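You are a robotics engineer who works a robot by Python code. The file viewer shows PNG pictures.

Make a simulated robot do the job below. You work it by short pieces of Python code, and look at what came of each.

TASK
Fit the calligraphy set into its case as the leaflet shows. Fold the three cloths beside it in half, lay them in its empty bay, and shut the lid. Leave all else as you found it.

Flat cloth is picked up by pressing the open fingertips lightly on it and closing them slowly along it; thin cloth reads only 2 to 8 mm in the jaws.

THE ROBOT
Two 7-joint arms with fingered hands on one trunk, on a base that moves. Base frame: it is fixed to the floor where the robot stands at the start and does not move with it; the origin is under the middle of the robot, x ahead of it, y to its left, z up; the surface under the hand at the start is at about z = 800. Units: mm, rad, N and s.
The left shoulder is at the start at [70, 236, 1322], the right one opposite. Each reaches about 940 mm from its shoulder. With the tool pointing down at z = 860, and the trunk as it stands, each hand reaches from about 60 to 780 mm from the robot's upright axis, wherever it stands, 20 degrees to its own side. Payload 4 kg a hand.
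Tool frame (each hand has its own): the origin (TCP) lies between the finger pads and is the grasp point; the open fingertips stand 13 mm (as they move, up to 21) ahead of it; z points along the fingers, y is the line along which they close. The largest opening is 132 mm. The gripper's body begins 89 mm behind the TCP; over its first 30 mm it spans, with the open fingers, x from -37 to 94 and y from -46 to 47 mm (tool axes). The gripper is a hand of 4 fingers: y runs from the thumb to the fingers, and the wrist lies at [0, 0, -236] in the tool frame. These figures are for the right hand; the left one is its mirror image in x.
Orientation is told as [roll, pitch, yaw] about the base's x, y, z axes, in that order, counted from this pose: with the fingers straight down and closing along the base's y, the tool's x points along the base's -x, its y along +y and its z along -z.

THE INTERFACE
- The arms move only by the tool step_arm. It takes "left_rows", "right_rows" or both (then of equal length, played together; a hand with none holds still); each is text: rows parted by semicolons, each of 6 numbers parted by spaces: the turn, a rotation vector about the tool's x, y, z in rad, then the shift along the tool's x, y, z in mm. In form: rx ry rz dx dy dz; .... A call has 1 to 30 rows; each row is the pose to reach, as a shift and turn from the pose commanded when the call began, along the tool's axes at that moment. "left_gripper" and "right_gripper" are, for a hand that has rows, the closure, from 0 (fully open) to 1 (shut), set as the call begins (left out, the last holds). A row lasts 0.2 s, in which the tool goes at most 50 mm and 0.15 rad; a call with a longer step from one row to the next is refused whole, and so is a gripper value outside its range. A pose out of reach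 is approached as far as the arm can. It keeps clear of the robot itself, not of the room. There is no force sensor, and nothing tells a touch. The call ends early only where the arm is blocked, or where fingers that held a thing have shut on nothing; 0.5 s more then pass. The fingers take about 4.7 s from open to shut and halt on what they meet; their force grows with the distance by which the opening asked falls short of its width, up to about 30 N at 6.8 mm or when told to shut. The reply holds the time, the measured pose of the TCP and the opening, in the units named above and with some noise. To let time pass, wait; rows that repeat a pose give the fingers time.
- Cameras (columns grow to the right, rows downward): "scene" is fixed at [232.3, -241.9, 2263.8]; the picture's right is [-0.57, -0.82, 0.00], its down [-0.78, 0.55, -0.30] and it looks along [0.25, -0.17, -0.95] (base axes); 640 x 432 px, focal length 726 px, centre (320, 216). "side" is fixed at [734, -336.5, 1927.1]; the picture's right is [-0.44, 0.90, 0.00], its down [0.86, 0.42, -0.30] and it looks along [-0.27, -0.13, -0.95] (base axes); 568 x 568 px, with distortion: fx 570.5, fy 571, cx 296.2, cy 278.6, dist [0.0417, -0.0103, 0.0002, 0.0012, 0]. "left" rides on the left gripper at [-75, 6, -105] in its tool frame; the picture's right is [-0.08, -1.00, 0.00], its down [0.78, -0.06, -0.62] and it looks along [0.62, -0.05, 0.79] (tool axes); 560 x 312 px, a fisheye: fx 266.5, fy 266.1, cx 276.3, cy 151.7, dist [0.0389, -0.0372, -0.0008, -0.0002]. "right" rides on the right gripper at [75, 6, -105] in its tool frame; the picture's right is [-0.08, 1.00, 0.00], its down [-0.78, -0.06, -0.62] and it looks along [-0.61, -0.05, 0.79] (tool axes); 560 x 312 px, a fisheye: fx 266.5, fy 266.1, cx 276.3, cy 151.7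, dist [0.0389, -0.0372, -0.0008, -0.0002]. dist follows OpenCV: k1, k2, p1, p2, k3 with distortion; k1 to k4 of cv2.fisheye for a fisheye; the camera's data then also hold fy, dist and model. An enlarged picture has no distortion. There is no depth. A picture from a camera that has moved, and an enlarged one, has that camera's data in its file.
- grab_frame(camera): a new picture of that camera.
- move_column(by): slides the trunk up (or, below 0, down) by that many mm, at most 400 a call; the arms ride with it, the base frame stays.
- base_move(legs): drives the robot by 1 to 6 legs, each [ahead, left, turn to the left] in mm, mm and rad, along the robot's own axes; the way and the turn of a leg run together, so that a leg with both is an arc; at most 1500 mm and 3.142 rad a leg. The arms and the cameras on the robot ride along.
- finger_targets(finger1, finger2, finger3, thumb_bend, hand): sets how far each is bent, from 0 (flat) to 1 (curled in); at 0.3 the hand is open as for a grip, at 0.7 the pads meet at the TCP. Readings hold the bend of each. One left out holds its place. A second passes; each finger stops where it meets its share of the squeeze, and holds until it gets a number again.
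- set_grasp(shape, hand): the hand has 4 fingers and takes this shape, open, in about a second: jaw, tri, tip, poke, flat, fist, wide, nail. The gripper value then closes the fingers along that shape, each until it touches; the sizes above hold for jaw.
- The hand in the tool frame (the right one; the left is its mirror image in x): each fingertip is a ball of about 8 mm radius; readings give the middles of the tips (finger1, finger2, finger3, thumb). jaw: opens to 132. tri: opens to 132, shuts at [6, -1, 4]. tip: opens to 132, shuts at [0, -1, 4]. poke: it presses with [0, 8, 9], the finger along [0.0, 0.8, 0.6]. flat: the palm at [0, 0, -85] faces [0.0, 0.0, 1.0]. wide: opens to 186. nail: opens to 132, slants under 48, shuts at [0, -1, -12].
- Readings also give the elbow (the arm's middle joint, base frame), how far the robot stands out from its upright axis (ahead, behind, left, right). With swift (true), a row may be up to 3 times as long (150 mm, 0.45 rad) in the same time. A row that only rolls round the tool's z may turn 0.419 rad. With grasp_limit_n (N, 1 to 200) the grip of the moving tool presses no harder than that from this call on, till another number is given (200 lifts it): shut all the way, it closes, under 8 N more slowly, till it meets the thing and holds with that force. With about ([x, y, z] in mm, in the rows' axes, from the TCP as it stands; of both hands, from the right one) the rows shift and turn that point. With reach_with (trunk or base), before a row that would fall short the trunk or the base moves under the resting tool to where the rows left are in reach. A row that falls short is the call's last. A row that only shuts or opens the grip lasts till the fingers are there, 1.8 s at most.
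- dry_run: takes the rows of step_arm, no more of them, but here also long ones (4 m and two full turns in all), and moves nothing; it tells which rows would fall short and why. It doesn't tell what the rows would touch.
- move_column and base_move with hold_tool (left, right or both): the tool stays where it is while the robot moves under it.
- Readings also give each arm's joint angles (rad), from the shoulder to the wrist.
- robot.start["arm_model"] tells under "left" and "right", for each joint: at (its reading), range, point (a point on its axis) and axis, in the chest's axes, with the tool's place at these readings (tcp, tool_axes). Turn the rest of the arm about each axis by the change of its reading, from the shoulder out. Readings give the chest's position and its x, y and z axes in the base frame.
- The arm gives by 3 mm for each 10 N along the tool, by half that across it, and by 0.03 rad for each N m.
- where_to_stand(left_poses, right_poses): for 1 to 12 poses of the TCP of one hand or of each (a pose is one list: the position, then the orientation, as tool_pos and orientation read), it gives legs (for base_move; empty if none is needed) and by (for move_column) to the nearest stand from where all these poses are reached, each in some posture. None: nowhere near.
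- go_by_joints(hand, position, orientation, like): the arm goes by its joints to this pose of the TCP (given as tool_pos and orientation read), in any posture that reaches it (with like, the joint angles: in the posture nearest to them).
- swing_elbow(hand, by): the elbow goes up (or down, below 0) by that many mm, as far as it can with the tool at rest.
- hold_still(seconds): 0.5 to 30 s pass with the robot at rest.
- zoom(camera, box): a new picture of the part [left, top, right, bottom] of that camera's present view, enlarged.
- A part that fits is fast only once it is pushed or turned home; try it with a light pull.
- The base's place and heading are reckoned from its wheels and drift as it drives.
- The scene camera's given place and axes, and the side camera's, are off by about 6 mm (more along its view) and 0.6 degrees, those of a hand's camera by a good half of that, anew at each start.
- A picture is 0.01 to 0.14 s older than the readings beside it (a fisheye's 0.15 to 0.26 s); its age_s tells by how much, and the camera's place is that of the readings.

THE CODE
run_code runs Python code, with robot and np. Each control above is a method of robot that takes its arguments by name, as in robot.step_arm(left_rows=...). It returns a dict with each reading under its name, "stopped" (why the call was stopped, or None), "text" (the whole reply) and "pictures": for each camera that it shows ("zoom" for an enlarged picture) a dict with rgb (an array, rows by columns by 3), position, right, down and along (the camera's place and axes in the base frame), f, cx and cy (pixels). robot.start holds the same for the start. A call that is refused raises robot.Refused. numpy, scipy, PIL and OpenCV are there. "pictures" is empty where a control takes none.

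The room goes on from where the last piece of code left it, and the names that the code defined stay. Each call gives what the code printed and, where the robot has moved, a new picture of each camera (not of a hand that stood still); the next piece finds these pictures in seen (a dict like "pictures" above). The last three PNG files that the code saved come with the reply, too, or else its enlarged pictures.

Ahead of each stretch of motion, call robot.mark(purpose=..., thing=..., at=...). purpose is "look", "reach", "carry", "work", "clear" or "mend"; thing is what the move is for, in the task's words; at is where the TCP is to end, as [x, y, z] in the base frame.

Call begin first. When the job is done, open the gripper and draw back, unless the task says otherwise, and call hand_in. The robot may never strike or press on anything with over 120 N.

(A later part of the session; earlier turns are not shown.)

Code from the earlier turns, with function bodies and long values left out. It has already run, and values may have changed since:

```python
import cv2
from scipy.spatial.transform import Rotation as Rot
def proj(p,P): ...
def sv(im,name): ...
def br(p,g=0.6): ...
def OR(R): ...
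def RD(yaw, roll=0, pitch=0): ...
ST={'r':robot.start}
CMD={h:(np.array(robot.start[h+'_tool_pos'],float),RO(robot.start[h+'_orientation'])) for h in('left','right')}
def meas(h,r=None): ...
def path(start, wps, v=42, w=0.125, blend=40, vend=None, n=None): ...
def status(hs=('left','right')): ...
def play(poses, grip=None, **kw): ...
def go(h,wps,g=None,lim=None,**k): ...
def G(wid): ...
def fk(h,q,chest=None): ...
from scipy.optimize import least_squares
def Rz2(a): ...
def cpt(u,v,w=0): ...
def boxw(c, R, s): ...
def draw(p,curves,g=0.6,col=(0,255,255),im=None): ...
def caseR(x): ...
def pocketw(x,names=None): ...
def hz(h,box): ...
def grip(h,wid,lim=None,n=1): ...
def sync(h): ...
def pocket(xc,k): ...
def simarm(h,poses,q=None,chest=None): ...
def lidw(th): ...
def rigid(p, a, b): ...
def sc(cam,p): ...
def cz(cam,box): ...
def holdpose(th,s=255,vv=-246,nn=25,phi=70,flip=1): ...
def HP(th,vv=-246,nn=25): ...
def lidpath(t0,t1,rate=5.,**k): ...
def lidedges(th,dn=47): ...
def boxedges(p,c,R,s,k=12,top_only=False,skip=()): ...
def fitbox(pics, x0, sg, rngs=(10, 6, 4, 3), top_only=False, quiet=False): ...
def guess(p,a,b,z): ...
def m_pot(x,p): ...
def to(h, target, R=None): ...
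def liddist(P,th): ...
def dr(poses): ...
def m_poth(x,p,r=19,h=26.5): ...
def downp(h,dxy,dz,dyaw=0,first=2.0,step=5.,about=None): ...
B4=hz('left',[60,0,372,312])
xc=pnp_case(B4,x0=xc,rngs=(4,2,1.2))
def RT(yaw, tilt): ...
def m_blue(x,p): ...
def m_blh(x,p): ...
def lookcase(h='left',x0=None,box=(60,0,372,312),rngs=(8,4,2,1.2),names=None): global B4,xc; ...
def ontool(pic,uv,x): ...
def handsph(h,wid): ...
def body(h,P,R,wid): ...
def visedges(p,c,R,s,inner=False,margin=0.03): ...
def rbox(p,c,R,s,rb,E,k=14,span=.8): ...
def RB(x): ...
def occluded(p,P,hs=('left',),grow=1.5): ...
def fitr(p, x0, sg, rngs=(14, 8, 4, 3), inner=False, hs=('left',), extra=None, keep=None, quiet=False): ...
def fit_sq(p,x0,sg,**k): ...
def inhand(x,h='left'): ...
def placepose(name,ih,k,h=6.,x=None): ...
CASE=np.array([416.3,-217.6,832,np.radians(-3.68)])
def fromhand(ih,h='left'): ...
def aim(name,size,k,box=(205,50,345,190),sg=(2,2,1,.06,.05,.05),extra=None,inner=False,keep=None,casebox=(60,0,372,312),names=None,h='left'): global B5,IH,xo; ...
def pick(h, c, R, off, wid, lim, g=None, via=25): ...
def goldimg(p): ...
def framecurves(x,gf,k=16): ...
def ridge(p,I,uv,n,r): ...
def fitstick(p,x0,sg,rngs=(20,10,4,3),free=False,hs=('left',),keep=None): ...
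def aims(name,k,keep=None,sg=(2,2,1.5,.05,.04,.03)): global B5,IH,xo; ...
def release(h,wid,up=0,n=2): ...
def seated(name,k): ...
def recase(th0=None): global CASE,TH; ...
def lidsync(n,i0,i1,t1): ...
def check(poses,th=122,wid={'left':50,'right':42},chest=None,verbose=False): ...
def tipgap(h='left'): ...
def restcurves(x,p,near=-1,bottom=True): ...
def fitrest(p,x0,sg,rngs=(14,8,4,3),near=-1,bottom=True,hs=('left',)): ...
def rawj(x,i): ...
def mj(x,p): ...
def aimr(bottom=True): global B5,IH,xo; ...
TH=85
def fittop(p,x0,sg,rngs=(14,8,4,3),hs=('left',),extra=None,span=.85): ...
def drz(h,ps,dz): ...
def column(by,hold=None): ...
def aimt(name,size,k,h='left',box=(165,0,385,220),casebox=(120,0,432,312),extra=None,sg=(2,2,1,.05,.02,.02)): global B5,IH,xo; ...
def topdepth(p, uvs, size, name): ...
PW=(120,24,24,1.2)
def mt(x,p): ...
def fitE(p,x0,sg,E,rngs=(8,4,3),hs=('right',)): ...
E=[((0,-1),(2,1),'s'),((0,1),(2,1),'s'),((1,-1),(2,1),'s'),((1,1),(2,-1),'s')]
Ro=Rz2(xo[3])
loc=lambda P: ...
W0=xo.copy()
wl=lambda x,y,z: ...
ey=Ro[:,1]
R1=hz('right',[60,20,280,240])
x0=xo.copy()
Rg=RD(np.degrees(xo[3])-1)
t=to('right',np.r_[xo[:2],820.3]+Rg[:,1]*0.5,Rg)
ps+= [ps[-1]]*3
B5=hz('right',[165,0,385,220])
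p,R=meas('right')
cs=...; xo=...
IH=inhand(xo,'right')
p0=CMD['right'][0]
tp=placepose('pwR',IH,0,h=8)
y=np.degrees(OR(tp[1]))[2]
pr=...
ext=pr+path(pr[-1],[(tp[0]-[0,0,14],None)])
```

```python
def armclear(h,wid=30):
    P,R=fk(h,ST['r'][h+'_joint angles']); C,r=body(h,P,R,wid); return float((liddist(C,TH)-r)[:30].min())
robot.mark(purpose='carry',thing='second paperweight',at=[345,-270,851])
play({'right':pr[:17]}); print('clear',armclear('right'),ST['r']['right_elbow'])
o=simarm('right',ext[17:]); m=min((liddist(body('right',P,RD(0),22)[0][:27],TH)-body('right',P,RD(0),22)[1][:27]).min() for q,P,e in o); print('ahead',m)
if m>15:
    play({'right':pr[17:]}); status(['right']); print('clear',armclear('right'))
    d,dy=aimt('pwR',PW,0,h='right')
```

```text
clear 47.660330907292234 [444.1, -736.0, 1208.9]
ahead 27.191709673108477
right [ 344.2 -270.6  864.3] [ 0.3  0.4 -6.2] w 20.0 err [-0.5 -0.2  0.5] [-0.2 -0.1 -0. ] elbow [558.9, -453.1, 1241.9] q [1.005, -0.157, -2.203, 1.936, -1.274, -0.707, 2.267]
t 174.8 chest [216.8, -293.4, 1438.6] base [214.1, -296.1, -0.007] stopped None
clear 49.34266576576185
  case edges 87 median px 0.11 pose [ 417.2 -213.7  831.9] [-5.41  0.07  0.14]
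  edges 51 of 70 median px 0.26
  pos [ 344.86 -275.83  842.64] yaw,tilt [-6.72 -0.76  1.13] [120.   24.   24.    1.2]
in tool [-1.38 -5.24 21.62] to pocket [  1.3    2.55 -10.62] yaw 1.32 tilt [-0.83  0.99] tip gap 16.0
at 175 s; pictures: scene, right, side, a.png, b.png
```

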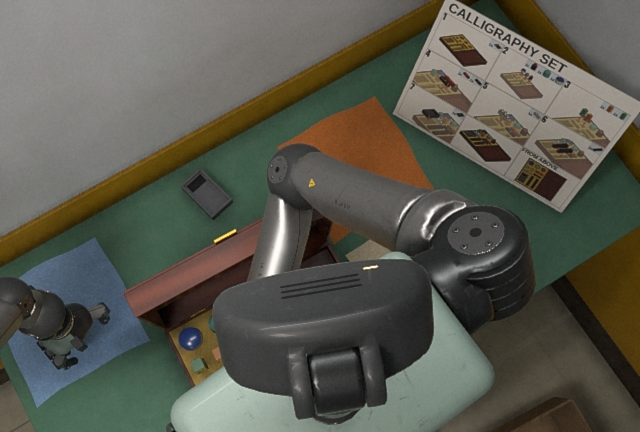

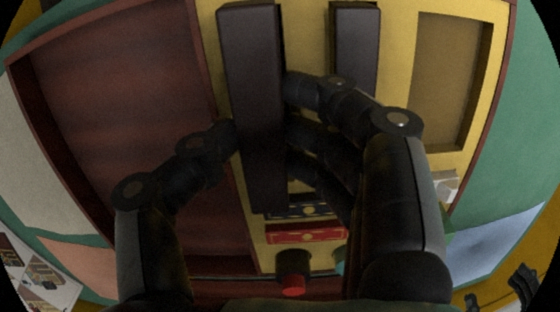

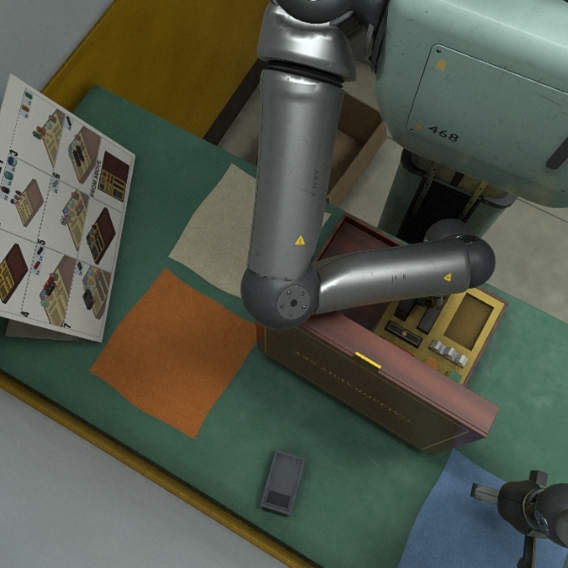

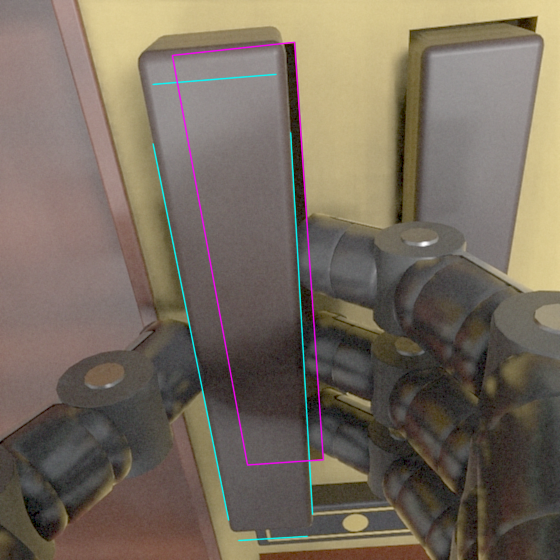

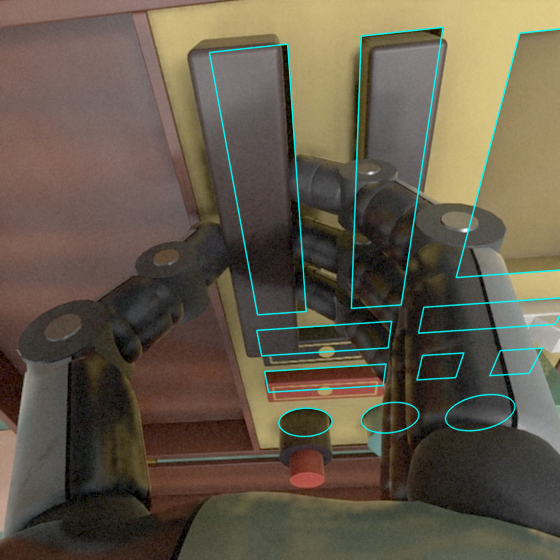

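```python
def fitpts(p,x0,sg,obs):
    x0=np.array(x0,float); sg=np.array(sg,float)
    def f(x):
        r=[]
        for e,uvs in obs:
            c=proj(p,rbox(p,x[:3],RB(x),x[6:9],x[9],[e])[0]); t=c[-1]-c[0]; t/=np.linalg.norm(t); n=np.array([-t[1],t[0]])
            r+=[(np.array(uv)-c[0])@n for uv in uvs]
        return np.r_[r,(x-x0)/sg]
    s=least_squares(f,x0,x_scale=sg); print('  res',s.fun[:-len(x0)].round(1)); return s.x
EW=[((0,-1),(2,-1),'s'),((1,-1),(2,1),'s'),((1,1),(2,1),'s'),((0,1),(2,1),'s'),((0,-1),(2,1),'s')]
obs=list(zip(EW,[[(175,33.5),(262,27)],[(142,75),(190,325),(228,518)],[(287,70),(299,225),(312,515)],[(240,531),(305,528)],[(160,50),(270,41)]]))
x=fitpts(B5,np.r_[xo[:3]+[-3,0,-2],np.radians(-6),0,0,PW],[5,5,3,.05,.03,.03,.01,.01,.5,.5],obs); print(x[:3].round(2),np.degrees(x[3:6]).round(2),x[6:].round(2))
xo,cs=fitE(B5,x,[1,1,1.5,.02,.02,.02,.01,.01,.01,.01],EW,rngs=(2.5,2)); IH=inhand(xo,'right')
lookcase('right',box=(200,0,512,312),names=['stone','pwR','pwL'],rngs=(4,2,1.2))
print('in tool',IH[0].round(2),'to pocket',(pocket(xc,'pwR')-xo[:3]).round(2),'yaw',np.degrees(xc[3]-xo[3]).round(2),'tilt',np.degrees(xo[4:6]-xc[4:6]).round(2))
sv(draw(B5,pocketw(xc,['pwR','pwL']),0.5,(255,0,255),im=draw(B5,cs,0.5)),'a.png'); sv(draw(B4,pocketw(xc)),'b.png')
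```

```text
res [-0.3  0.1 -0.2  0.4 -0.1  1.4 -2.1  0.6 -0.   0.1  0.2 -0.1]
[ 340.58 -274.74  842.56] [-6.82  0.09  0.46] [120.    24.    24.08   1.1 ]
  edges 78 of 86 median px 0.22
  pos [ 340.48 -275.07  842.55] yaw,tilt [-6.62 -0.27  0.3 ] [120.    24.    24.08   1.1 ]
  case edges 59 median px 0.04 pose [ 417.2 -213.8  831.8] [-5.41  0.23  0.17]
in tool [ 3.06 -4.95 21.75] to pocket [  5.64   1.72 -10.73] yaw 1.21 tilt [-0.5   0.12]
at 175 s; pictures: a.png, b.png
```

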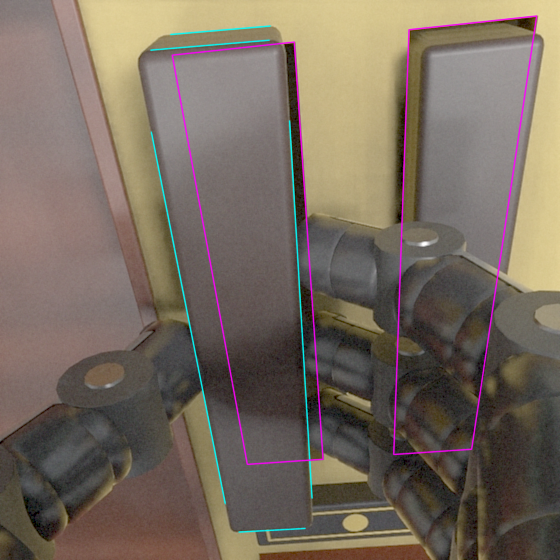

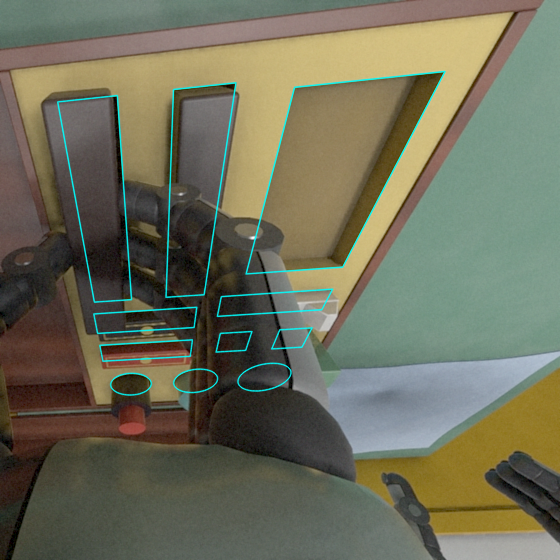

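```python
p0,Ra=CMD['right']; Rn=Rz2(np.radians(1.2))@Ra; D=np.array([5.55,1.7,0])
play({'right':[(p0+D*.7+[0,0,-2],Rn),(p0+D+[0,0,-5.5],Rn),(p0+D+[0,0,-7.2],Rn),(p0+D+[0,0,-7.4],Rn)]}); status(['right'])
def aimR(bottom=True):
    global xo,IH,B5
    lookcase('right',box=(200,0,512,312),names=['stone','pwR','pwL'],x0=xc,rngs=(3,2,1.2)); B5=hz('right',[165,0,385,220])
    xo,cs=fitE(B5,np.r_[fromhand(IH,'right'),PW],[1,1,1,.02,.02,.02,.01,.01,.01,.01],EW if bottom else EW[1:],rngs=(3,2.5,2)); IH=inhand(xo,'right')
    d=pocket(xc,'pwR')-xo[:3]; dy=xc[3]-xo[3]; print('in tool',IH[0].round(2),'to pocket',d.round(2),'yaw',np.degrees(dy).round(2),'tilt',np.degrees(xo[4:6]-xc[4:6]).round(2))
    sv(draw(B5,pocketw(xc,['pwR','pwL']),0.5,(255,0,255),im=draw(B5,cs,0.5)),'a.png'); return d,dy
d,dy=aimR()
```

```text
right [ 350.5 -268.7  857. ] [ 0.3  0.5 -5.1] w 20.3 err [0.2 0.  0.6] [-0.1  0.1 -0.1] elbow [559.1, -455.7, 1241.0] q [1.005, -0.147, -2.206, 1.908, -1.243, -0.702, 2.201]
t 175.7 chest [217.0, -292.7, 1438.9] base [214.1, -296.1, -0.007] stopped None
  case edges 64 median px 0.05 pose [ 417.8 -214.3  832.6] [-5.39  0.07  0.2 ]
  edges 74 of 85 median px 0.19
  pos [ 346.81 -273.06  835.48] yaw,tilt [-5.76 -0.23  0.29] [120.   24.   24.    1.2]
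in tool [ 3.1  -4.78 21.53] to pocket [ 0.   -0.83 -2.72] yaw 0.37 tilt [-0.29  0.09]
at 176 s; pictures: scene, right, side, a.png
```

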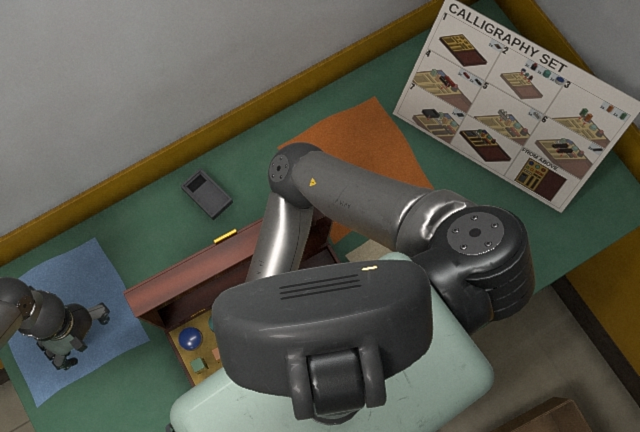

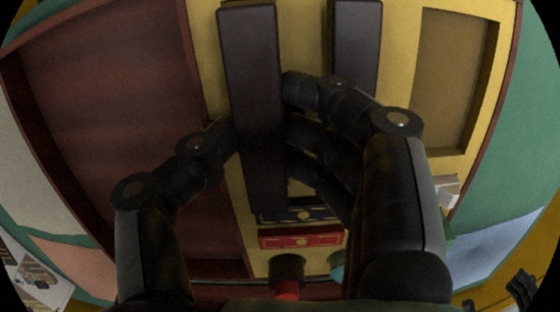

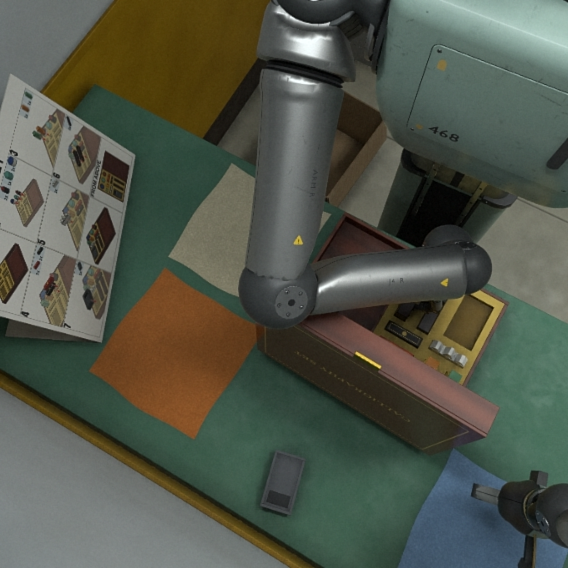

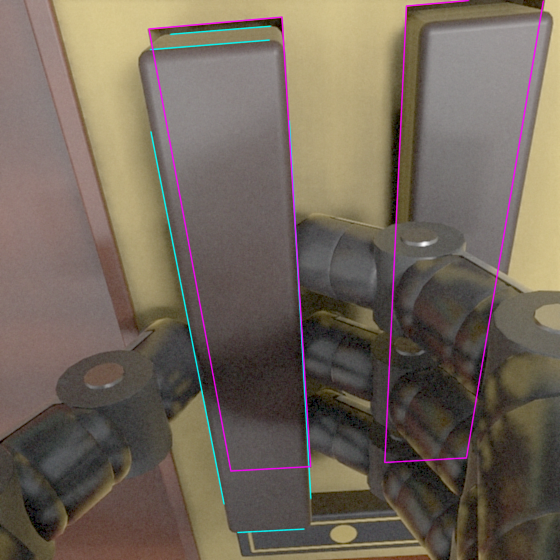

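```python
play({'right':downp('right',(0,-0.7),7.2,dyaw=dy*0.8,first=0.8,step=3.5)}); status(['right'])
d,dy=aimR(False)
if d[2]>1.5:
    robot.mark(purpose='clear',thing='second paperweight',at=[350,-269,890])
    release('right',33,0.5,4); status(['right']); lookcase('right',box=(200,0,512,312),names=['stone','pwR','pwL'],x0=xc,rngs=(3,2,1.2)); B5=hz('right',[165,0,385,220]); pk_=pocket(xc,'pwR')
    xo,cs=fittop(B5,np.r_[pk_-[0,0,12],xc[3:6],PW],[1,1,3,.02,.01,.01]+[.01]*4,rngs=(4,3,3),hs=('right',)); print('below the rim',pk_-xo[:3]); sv(draw(B5,cs,.5),'c.png')
```

```text
right [ 349.9 -270.   849.8] [ 0.2  0.6 -4.6] w 20.3 err [-0.4 -0.6  0.6] [-0.2  0.1  0.1] elbow [558.0, -459.0, 1238.0] q [0.995, -0.14, -2.218, 1.89, -1.218, -0.707, 2.164]
t 176.8 chest [216.9, -292.8, 1438.9] base [214.1, -296.1, -0.007] stopped None
  case edges 64 median px 0.04 pose [ 418.1 -214.5  833.5] [-5.38  0.08  0.21]
  edges 70 of 72 median px 0.11
  pos [ 346.15 -274.79  828.27] yaw,tilt [-5.31 -0.54  0.53] [120.   24.   24.    1.2]
in tool [ 3.14 -5.16 21.54] to pocket [0.93 0.72 5.44] yaw -0.06 tilt [-0.62  0.32]
right width 33.5
right [ 349.5 -270.   850.8] [ 0.3  0.5 -4.7] w 33.5 err [-0.8 -0.6  1.1] [-0.1  0.1 -0. ] elbow [558.1, -458.1, 1237.9] q [0.997, -0.141, -2.217, 1.892, -1.222, -0.707, 2.169]
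t 178.8 chest [216.9, -293.3, 1438.7] base [214.1, -296.1, -0.007] stopped None
  case edges 61 median px 0.03 pose [ 417.6 -214.6  833.8] [-5.41  0.07  0.24]
  edges 81 of 81 median px 0.14
  pos [ 346.64 -274.55  822.29] yaw,tilt [-5.27  0.07  0.63] [120.   24.   24.    1.2]
below the rim [-0.10429324  0.38021426 11.77665428]
at 179 s; pictures: scene, right, side, a.png, c.png
```

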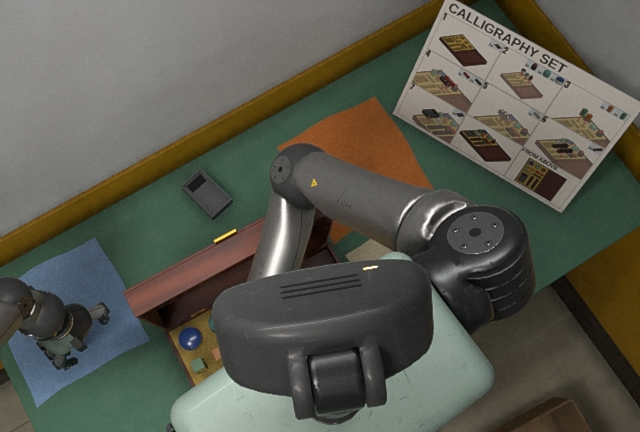

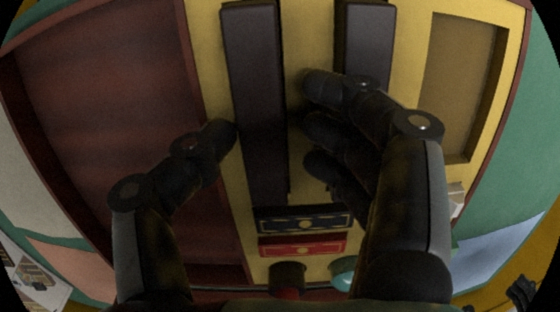

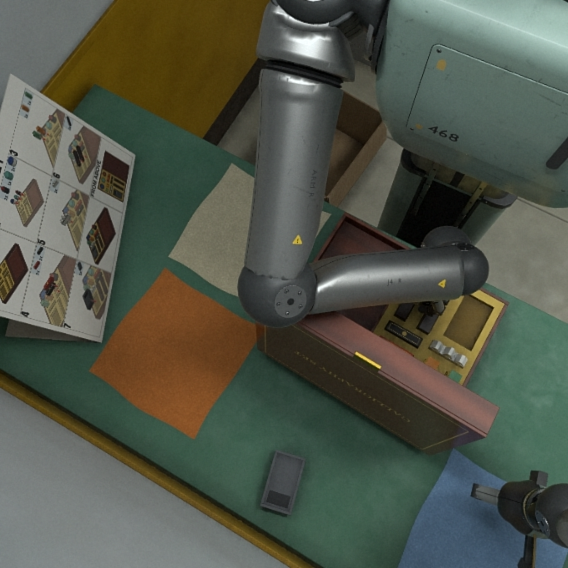

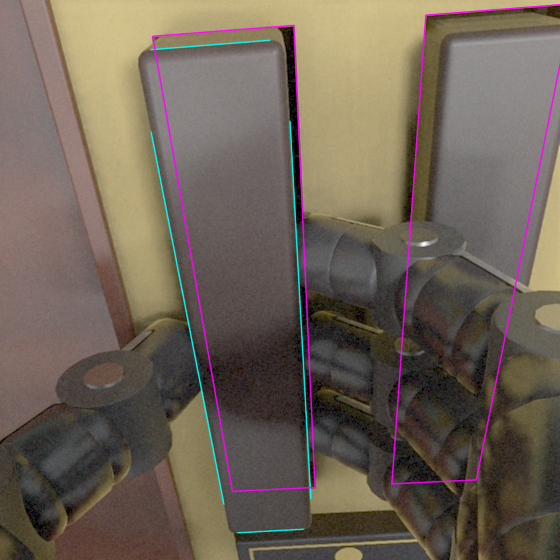

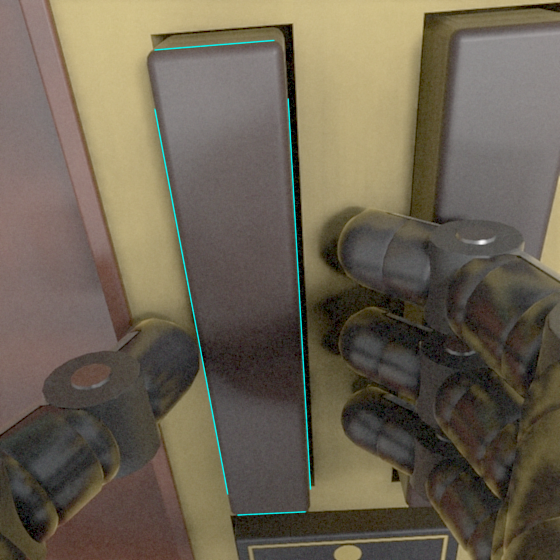

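```python
sync('right'); sync('left'); p0=CMD['right'][0]
pr=path(CMD['right'],[(p0+[0,0,38],None),((350,-430,900),None),((375,-625,960),RD(-3.7))],blend=25)
pl=path(CMD['left'],[((720,-20,893),RD(95)),((765,-250,890),RD(170)),((775,-354,884),RD(189.6)),((775,-354,868),None)],blend=25)
check({'left':pl,'right':pr},TH,{'left':74,'right':34},verbose=2); dr({'left':pl,'right':pr})
```

```text
left rows 28 ik err 0.2 lid: arm 90 (row 27) hand 55 (row 16) wall 41 elbow [ 567. -195. 1290.] q [ 1.08 -0.32 -1.46  0.28 -1.17 -0.37  0.67]
 arm [ 97  98 100 102 104 106 109 112 115 118 122 125 127 119 112 106 104 105
 109 115 111 106 102  97  94  98 100  90] 
 hand [ 75  83  87  90  95 100 105 108 107 106 101  95  89  75  65  62  55  58
  68  61  61  65  70  76  84  93  99  98]
right rows 28 ik err 9.1 lid: arm 52 (row 0) hand 110 (row 8) wall 223 elbow [ 185. -835. 1310.] q [-0.82  1.08  0.16  2.47 -1.37 -0.76  0.63]
 arm [ 52  63  62  62  60  63  69  79 108 131 144 152 152 152 152 152 153 153
 153 153 153 153 153 153 153 153 153 153] 
 hand [178 168 163 158 143 131 123 114 110 118 126 132 132 132 132 131 132 132
 132 132 132 132 132 132 132 132 132 132]
arm to arm 247
left hand would fall short: row 27, 28 (row 27: joint 3, 7 at its end (1 is at the shoulder); short by 6.0 mm and 1.641 rad; another posture of the arm reaches the last pose; with reach_with the robot looks for a place from which the rows are in reach)
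at 179 s; pictures: scene, side
```

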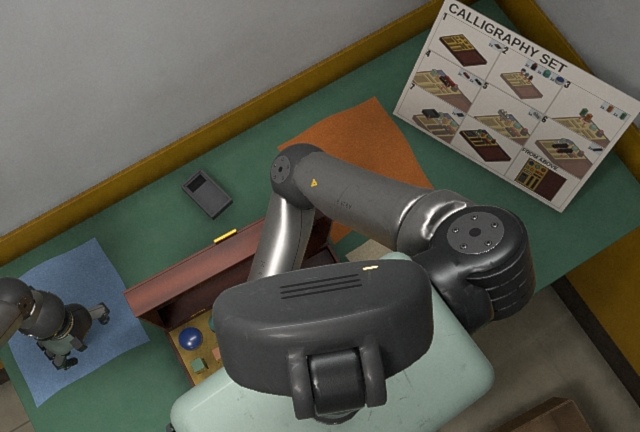

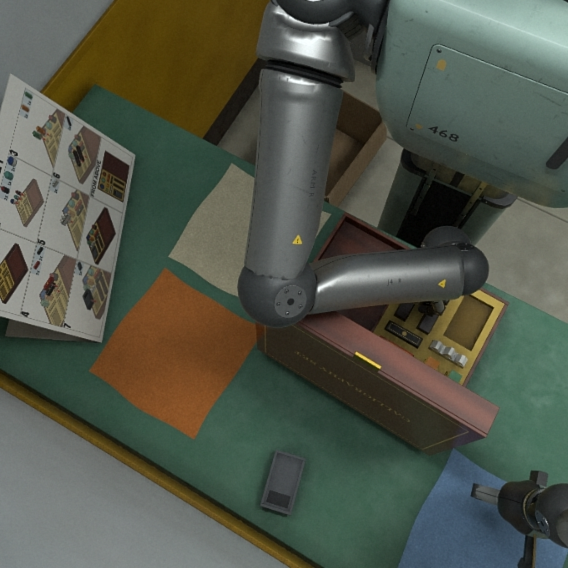

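```python
def rows(start,poses):
    p0,Ra=start; o=[]; last=np.zeros(3)
    for p,R in poses:
        rv=Rot.from_matrix(Ra.T@R).as_rotvec(); a=np.linalg.norm(rv)
        if a>1e-6:
            alt=rv*(a-2*np.pi)/a
            if np.linalg.norm(alt-last)<np.linalg.norm(rv-last): rv=alt
        last=rv; d=Ra.T@(p-p0)
        o.append(' '.join('%.4f'%x for x in rv)+' '+' '.join('%.2f'%x for x in d))
    return '; '.join(o)
pr=path(CMD['right'],[(p0+[0,0,38],None),((360,-430,900),None),((440,-640,950),RD(-3.7))],blend=25)
pl=path(CMD['left'],[((720,-20,910),RD(100)),((765,-250,925),RD(172)),((775,-354,928),RD(189.6))],blend=25)
check({'left':pl,'right':pr},TH,{'left':74,'right':34}); dr({'left':pl,'right':pr})
```

```text
left rows 28 ik err 0.2 lid: arm 97 (row 0) hand 57 (row 17) wall 37 elbow [ 594. -149. 1308.] q [ 1.16 -0.18 -1.47  0.65 -1.34 -0.38  0.93]
right rows 28 ik err 0.1 lid: arm 51 (row 0) hand 75 (row 9) wall 221 elbow [ 357. -867. 1422.] q [ 1.67  1.41 -2.54  2.37 -0.87 -0.56  0.8 ]
arm to arm 247
every row is in reach
at 179 s; pictures: scene, side
```

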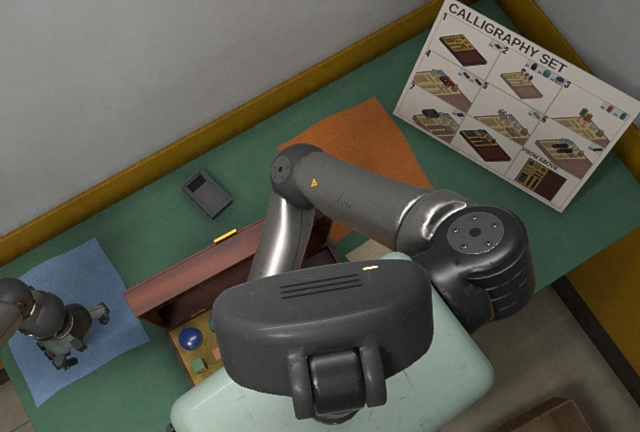

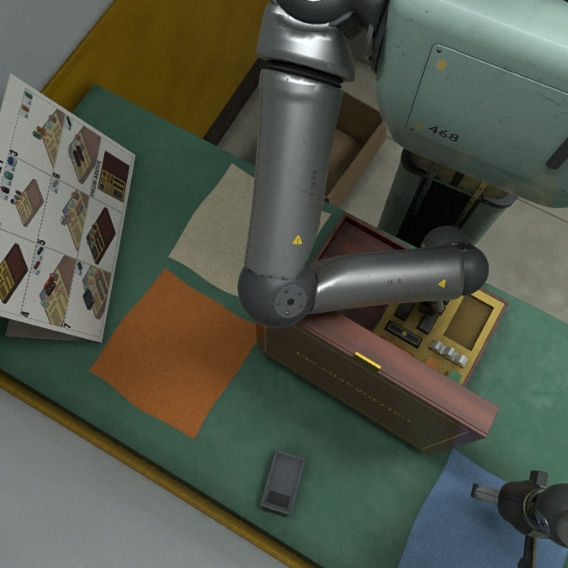

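```python
pr=path(CMD['right'],[(p0+[0,0,38],None),((365,-430,900),None),((480,-645,935),RD(-3.7))],blend=25)
dr({'left':pl,'right':pr})
robot.mark(purpose='reach',thing='ink stone',at=[777,-354,819])
play({'left':pl,'right':pr},{'left':G(76)}); column(-58); status()
B1=hz('left',[175,0,375,200]); sv(draw(B1,boxw(np.array([778,-355,795.5]),Rz2(np.radians(9.6)),(100,58,24)),.5),'a.png'); sv(br(B1,.5),'b.png')
```

```text
every row is in reach
column None [217.3, -297.7, 1381.9]
left [ 774.1 -356.4  871.5] [ 1.000e-01 -1.000e-01 -1.707e+02] w 74.9 err [0. 0. 0.] [-0.1  0.1 -0.3] elbow [601.2, -142.0, 1264.0] q [1.22, -0.145, -1.63, 0.75, -1.306, -0.229, 1.042]
right [ 480.3 -645.9  876.4] [ 0.   0.1 -3.8] w 33.3 err [0. 0. 0.] [ 0.   0.1 -0.1] elbow [371.9, -864.9, 1341.1] q [1.3, 1.361, -2.089, 2.262, -0.948, -0.517, 0.808]
t 186.9 chest [217.3, -297.7, 1381.9] base [214.2, -296.1, -0.007] stopped None
at 187 s; pictures: scene, right, left, side, a.png, b.png
```

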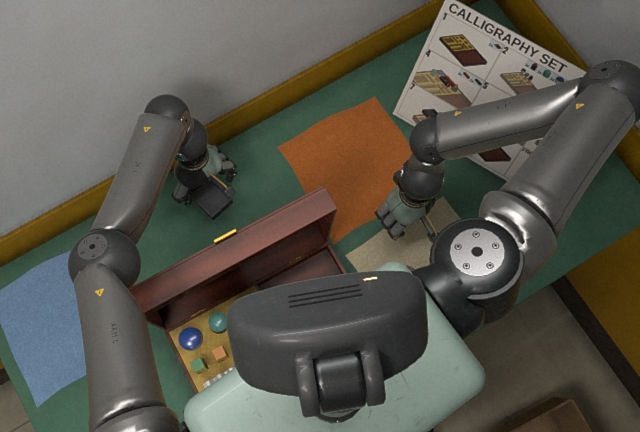

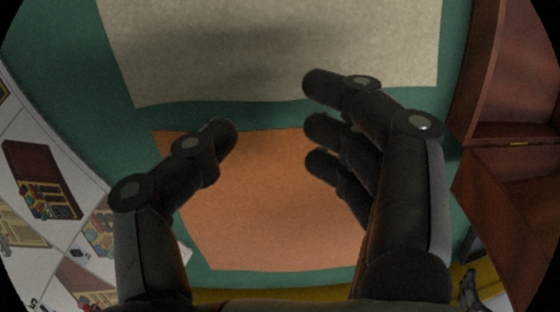

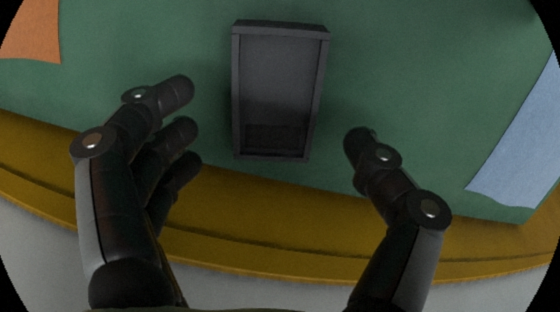

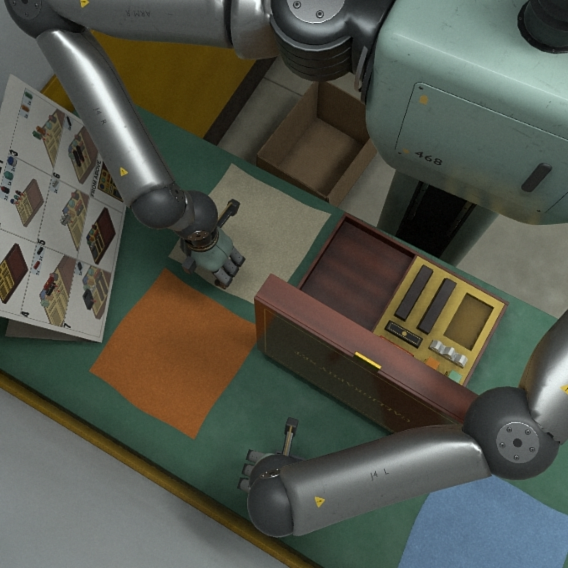

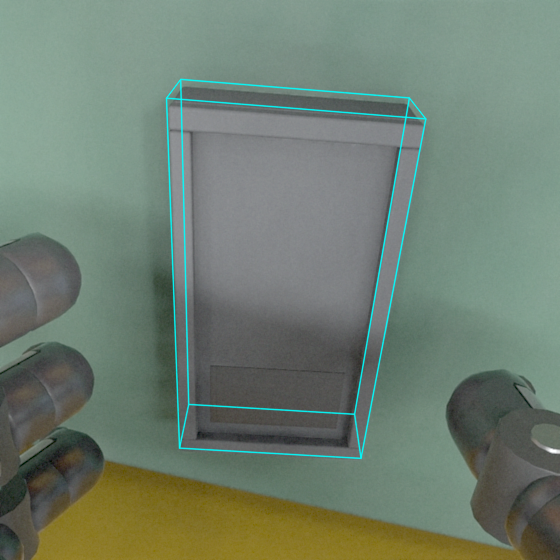

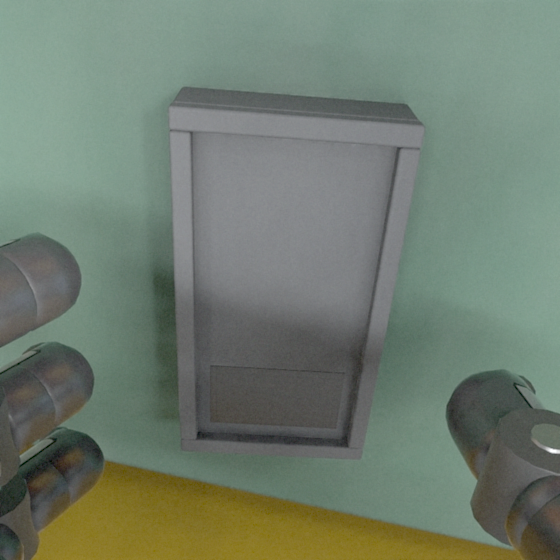

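```python
ES=[((0,-1),(2,-1),'s'),((1,-1),(2,1),'s'),((1,1),(2,1),'s'),((0,1),(2,1),'s'),((0,-1),(1,-1),'s'),((0,-1),(1,1),'s')]
xo,cs=fitE(B1,[779.5,-355,795.5,np.radians(9.8),0,0,100,58,22.5,.8],[4,4,2,.05,.004,.004,.01,.01,2,.01],ES,rngs=(8,4,3),hs=('left',)); sv(draw(B1,cs,.5),'a.png'); STN=tuple(xo[6:])
Rg=RD(np.degrees(xo[3])+180.3); pick('left',xo[:3],Rg,[2,0.5,STN[2]+1],46,22)
robot.mark(purpose='carry',thing='ink stone',at=[351,-158,850])
column(56)
B5=hz('left',[165,0,385,220]); p,R=meas('left'); x0=xo.copy(); x0[2]+=56
xo,cs=fitE(B5,x0,[3,3,3,.05,.04,.04,.01,.01,.01,.01],ES,rngs=(16,8,4,3),hs=('left',)); sv(draw(B5,cs,.5),'b.png'); IH=inhand(xo); print(IH[0].round(2),ST['r']['left_fingertips'])
tp=placepose('stone',IH,0,h=7); y=np.degrees(OR(tp[1]))[2]%360; print(tp[0],y)
pl=path(CMD['left'],[((750,-250,888),RD(184)),((725,0,888),RD(y)),((480,5,888),None),((350,-45,886),None),(tp[0]+[-3,4,22],tp[1]),tp],blend=25)
ext=pl+path(pl[-1],[(tp[0]-[0,0,12],None)]); check({'left':ext},TH,{'left':56,'right':34},verbose=1); dr({'left':ext})
```

```text
edges 140 of 140 median px 0.17
  pos [ 779.32 -354.55  795.44] yaw,tilt [ 9.62 -0.17 -0.07] [100.    58.    24.02   0.8 ]
left width 52.8 tips [[-23.2, 34.0, 5.3], [0.6, 34.3, 4.3], [23.1, 34.4, 5.3], [-0.3, -34.6, 3.4]] t 190.5
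left [ 777.3 -353.1  818.8] [   0.    -0.2 -170.2] w 52.8 err [ 0.   1.3 -1.7] [-0.   0.2 -0.1] elbow [581.0, -177.1, 1242.1] q [1.143, -0.25, -1.698, 0.482, -1.192, -0.173, 0.901]
t 190.5 chest [217.5, -297.8, 1381.9] base [214.1, -296.1, -0.007] stopped None
column None [217.7, -298.5, 1437.7]
  edges 120 of 120 median px 0.17
  pos [ 779.01 -354.73  851.58] yaw,tilt [ 9.53 -0.12  0.43] [100.    58.    24.02   0.8 ]
[ 2.63  1.42 23.51] [[-23.2, 34.0, 5.3], [0.6, 34.3, 4.3], [23.1, 34.4, 5.3], [-0.3, -34.6, 3.4]]
[ 348.34555717 -156.07956211  862.50241065] 174.35639129675482
left rows 25 ik err 0.2 lid: arm 82 (row 23) hand 38 (row 5) wall 49 elbow [ 459.  119. 1196.] q [ 0.65  0.63 -1.88  2.17 -1.23 -1.09  1.37]
 arm [106 105 106 108 109 102 104 117 136 130 109  98  94  93 102 114 128 145
 147 109  92  86  82  82  82] 
 hand [ 93  79  65  55  46  38  45  74 100  92  76  72  69  67  82 103 127 153
 174 173 171 170 170 170 170]
arm to arm 282
every row is in reach
at 192 s; pictures: scene, right, left, side, a.png, b.png
```

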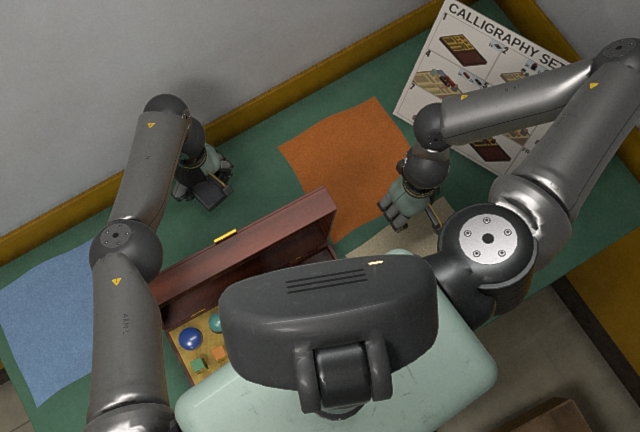

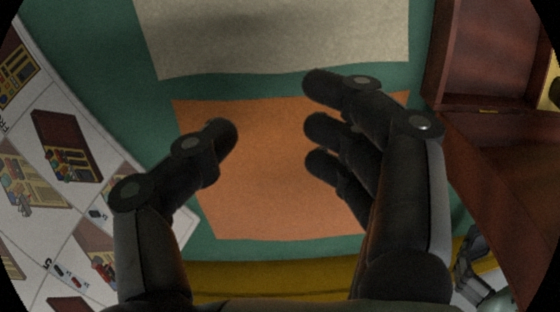

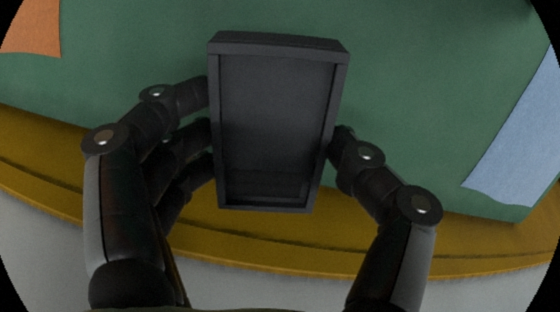

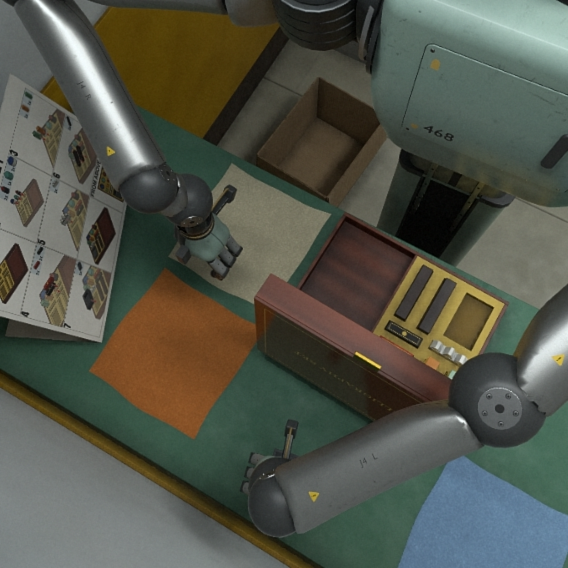

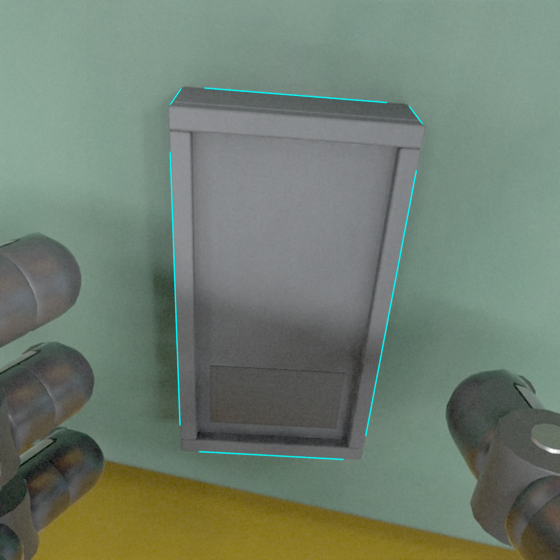

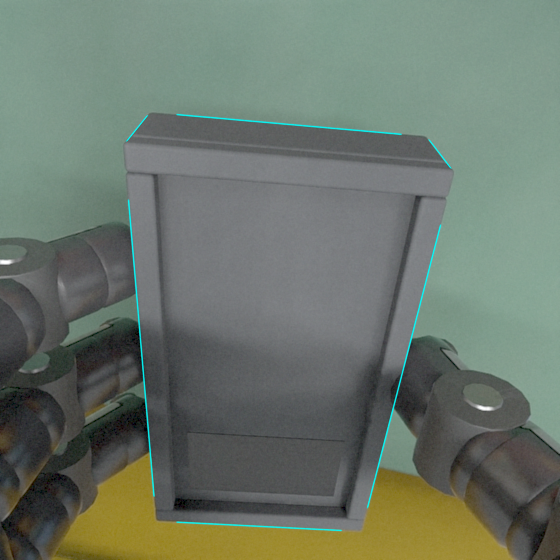

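```python
play({'left':pl}); status(['left'])
def aimS(bottom=True):
    global xo,IH,B5
    lookcase('left',box=(100,0,412,312),names=['stone','pwR','pwL'],rngs=(6,3,2,1.2)); B5=hz('left',[165,0,385,220])
    xo,cs=fitE(B5,np.r_[fromhand(IH),STN],[1,1,1,.02,.02,.02,.01,.01,.01,.01],ES if bottom else ES[1:],rngs=(4,3,2),hs=('left',)); IH=inhand(xo)
    d=pocket(xc,'stone')-xo[:3]; dy=xc[3]-xo[3]; print('in tool',IH[0].round(2),'to pocket',d.round(2),'yaw',np.degrees(dy).round(2),'tilt',np.degrees(xo[4:6]-xc[4:6]).round(2),'tip gap',round(tipgap(),1))
    sv(draw(B5,pocketw(xc,['stone','pwL']),0.5,(255,0,255),im=draw(B5,cs,0.5)),'a.png'); sv(draw(B4,pocketw(xc)),'b.png'); return d,dy
d,dy=aimS()
```

```text
left [ 348.4 -152.8  865. ] [ -0.2  -0.2 174.1] w 52.8 err [0.1 3.3 2.5] [ 0.1  0.3 -0.2] elbow [495.9, 100.9, 1212.1] q [0.798, 0.564, -2.03, 2.225, -1.258, -1.045, 1.553]
t 196.8 chest [215.7, -295.3, 1437.8] base [214.1, -296.1, -0.007] stopped None
  case edges 35 median px 0.11 pose [ 421.8 -237.8  806.9] [-5.77  0.75  0.46]
  edges 120 of 120 median px 0.25
  pos [ 350.5  -154.45  841.28] yaw,tilt [-6.16 -0.15  0.35] [100.    58.    24.02   0.8 ]
in tool [ 2.33  1.52 23.71] to pocket [  5.71 -24.53 -33.11] yaw 0.39 tilt [-0.91 -0.11] tip gap 41.6
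at 197 s; pictures: scene, left, side, a.png, b.png
```

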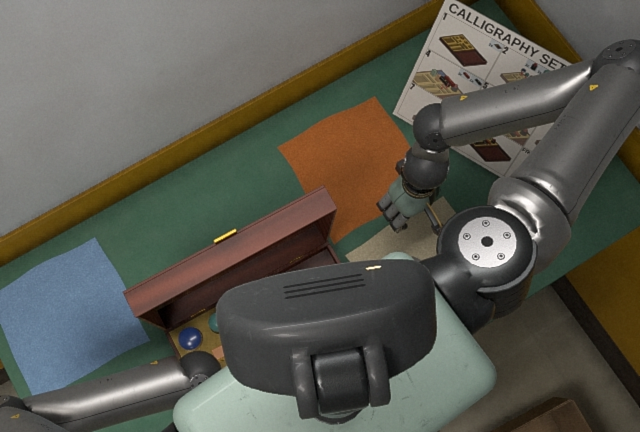

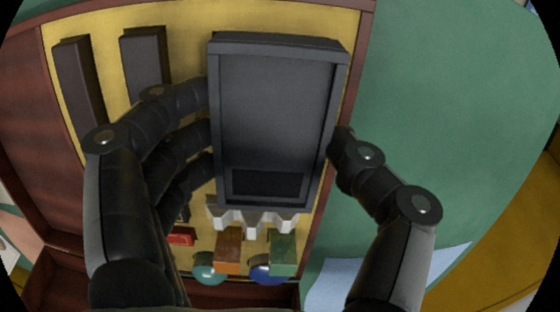

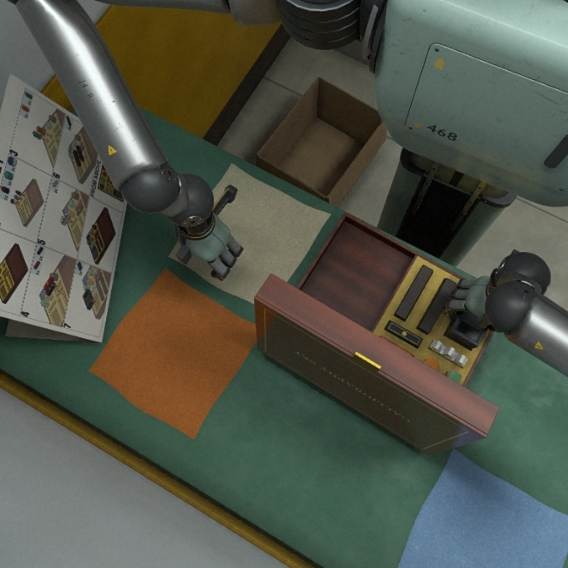

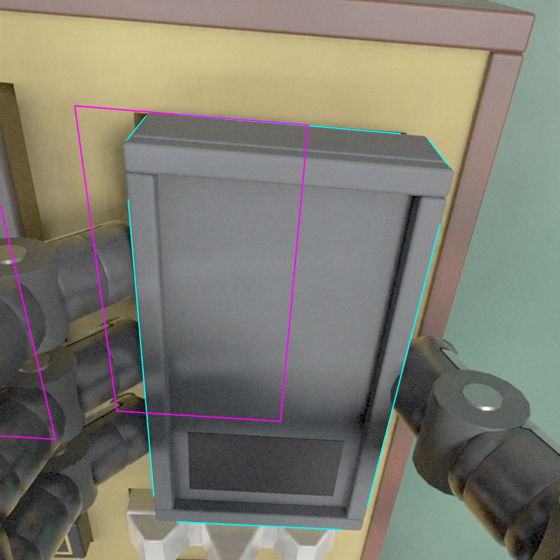

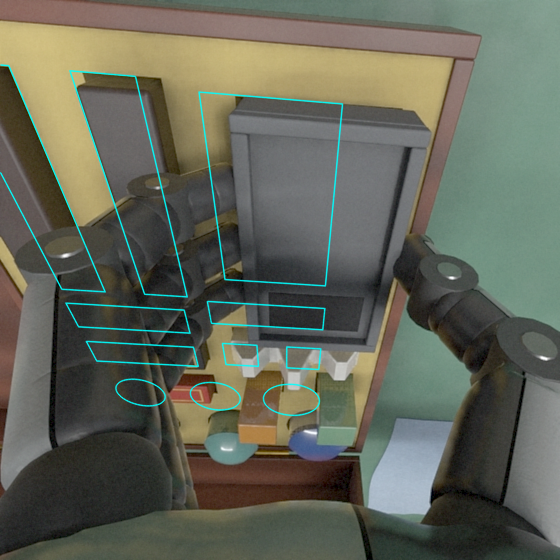

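```python
Q1=hz('left',[40,0,180,140]); Q2=hz('left',[195,0,375,180]); Q3=hz('left',[190,170,330,310])
sv(br(Q1,.55),'a.png'); sv(br(Q2,.55),'b.png'); sv(br(Q3,.5),'c.png')
x=np.r_[CASE,0,0]
for n,(u,v) in {'pwR near-R':(-126.1,-79),'pwR near-L':(-126.1,-53),'pwL near-R':(-126.1,-29.1),'pwL near-L':(-126.1,-3.1),'stone near-R':(-122.2,21.9),'stone near-L':(-122.2,81.9),'rest near R':(-1.2,8.9),'rest near L':(-1.2,82.9)}.items(): print(n,[proj(q,cpt(u,v)).round() for q in(Q1,Q2,Q3)])
```

```text
pwR near-R [array([178., 217.]), array([-562.,   30.]), array([-670., -623.])]
pwR near-L [array([295., 227.]), array([-396.,   44.]), array([-462., -605.])]
pwL near-R [array([400., 236.]), array([-246.,   57.]), array([-275., -589.])]
pwL near-L [array([511., 246.]), array([-87.,  70.]), array([ -76., -572.])]
stone near-R [array([618., 272.]), array([ 65., 108.]), array([ 114., -524.])]
stone near-L [array([857., 292.]), array([406., 137.]), array([ 540., -489.])]
rest near R [array([609., 609.]), array([ 53., 589.]), array([99., 76.])]
rest near L [array([796., 618.]), array([319., 602.]), array([432.,  93.])]
at 197 s; pictures: a.png, b.png, c.png
```

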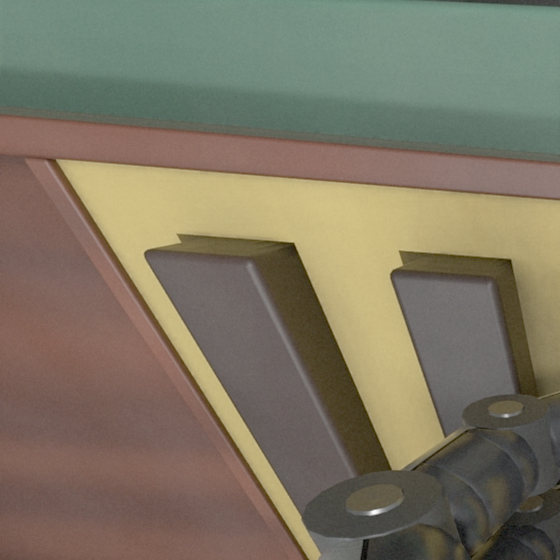

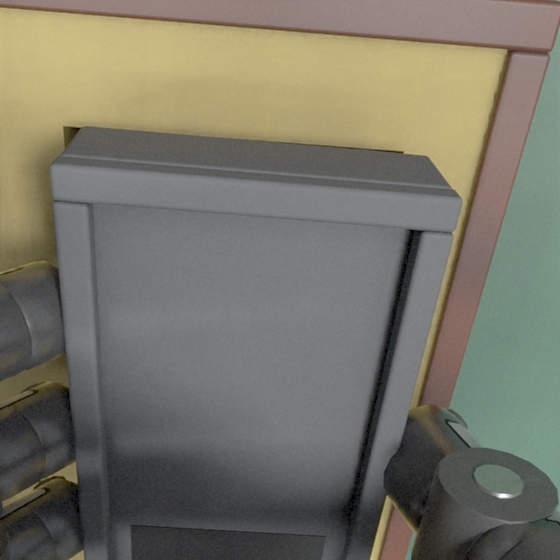

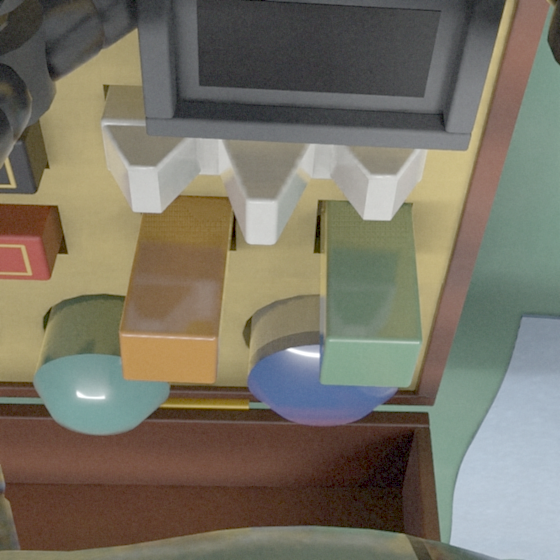

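```python
OB=[(Q1,(-126.1,-79),(177,234)),(Q1,(-126.1,-53),(294,243)),(Q1,(-126.1,-29.1),(399,251)),(Q1,(-126.1,-3.1),(511,260)),(Q2,(-122.2,21.9),(63,126)),(Q2,(-122.2,81.9),(403,151.5)),
    (Q3,(-1.2,8.9),(103,85)),(Q3,(38.7,58.8),(320,200)),(Q3,(62.7,58.8),(314,253)),(Q3,(62.7,37.9),(236,250)),(Q3,(66.7,-7),(67,254))]
def f(x): return np.concatenate([proj(p,caseR(x)@np.array([u,v,0.])+x[:3])-uv for p,(u,v),uv in OB])
s=least_squares(f,np.r_[CASE,0,0],x_scale=[1,1,1,.01,.01,.01]); xc=s.x; print(s.fun.round(1)); print(xc[:3].round(2),np.degrees(xc[3:]).round(2))
d=pocket(xc,'stone')-xo[:3]; dy=xc[3]-xo[3]; print('to pocket',d.round(2),'yaw',np.degrees(dy).round(2),'tilt',np.degrees(xo[4:6]-xc[4:6]).round(2),'tip gap',round(tipgap(),1))
sv(draw(Q2,pocketw(xc,['stone']),0.5,(255,0,255)),'a.png')
```

```text
[ 0.2  0.3 -0.1  0.1 -0.2  0.  -0.6 -0.5  0.6  0.2  0.3 -0.3  0.4 -0.2
 -1.8 -0.3 -0.3  0.  -0.1  0.7  1.3  0.1]
[ 419.11 -216.26  832.08] [-5.53 -0.41  0.77]
to pocket [ 2.75 -3.29 -8.73] yaw 0.63 tilt [ 0.26 -0.41] tip gap 16.4
at 197 s; pictures: a.png
```

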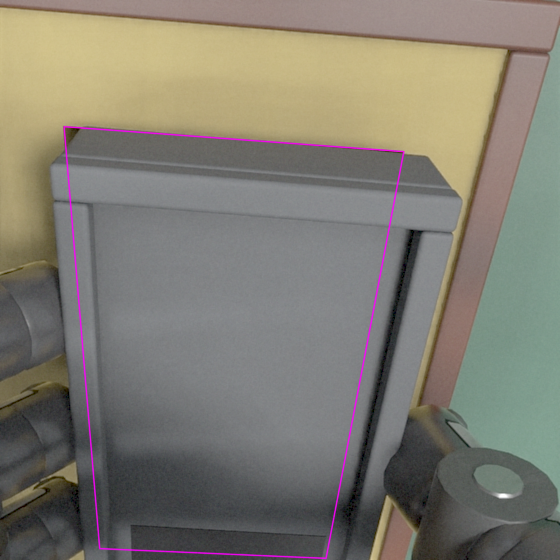

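```python
p0,Ra=CMD['left']; Rn=Rz2(dy)@Ra; D=np.array([d[0],d[1],0])
play({'left':[(p0+D*.7+[0,0,-1.5],Rn),(p0+D+[0,0,-4.5],Rn),(p0+D+[0,0,-5.6],Rn),(p0+D+[0,0,-5.8],Rn)]}); status(['left'])
def subcorner(p,uv,w=7):
    g=cv2.cvtColor(br(p,.6),cv2.COLOR_RGB2GRAY); c=np.array([[uv]],np.float32)
    return cv2.cornerSubPix(cv2.GaussianBlur(g,(0,0),1),c,(w,w),(-1,-1),(3,40,.01))[0,0]
Q1=hz('left',[40,0,180,140]); Q2=hz('left',[195,0,375,180]); Q3=hz('left',[190,170,330,310])
B5=hz('left',[165,0,385,220]); xo,cs=fitE(B5,np.r_[fromhand(IH),STN],[1,1,1,.02,.02,.02,.01,.01,.01,.01],ES,rngs=(3,2),hs=('left',)); print((pocket(xc,'stone')-xo[:3]).round(2))
sv(draw(Q1,pocketw(xc),.55),'a.png'); sv(br(Q2,.55),'b.png'); sv(draw(Q2,pocketw(xc,['stone']),0.5,(255,0,255)),'c.png')
```

```text
left [ 352.7 -157.5  857.9] [  0.    0.2 174.6] w 52.8 err [1.6 1.9 1.2] [-0.2  0.  -0.4] elbow [494.0, 102.0, 1210.9] q [0.791, 0.567, -2.026, 2.199, -1.206, -1.047, 1.501]
t 198.3 chest [215.8, -296.3, 1437.6] base [214.1, -296.1, -0.007] stopped None
  edges 112 of 120 median px 0.15
  pos [ 355.06 -159.06  834.33] yaw,tilt [-5.68 -0.36  0.3 ] [100.    58.    24.02   0.8 ]
[-1.81  1.33 -1.78]
at 198 s; pictures: scene, left, side, a.png, b.png, c.png
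```

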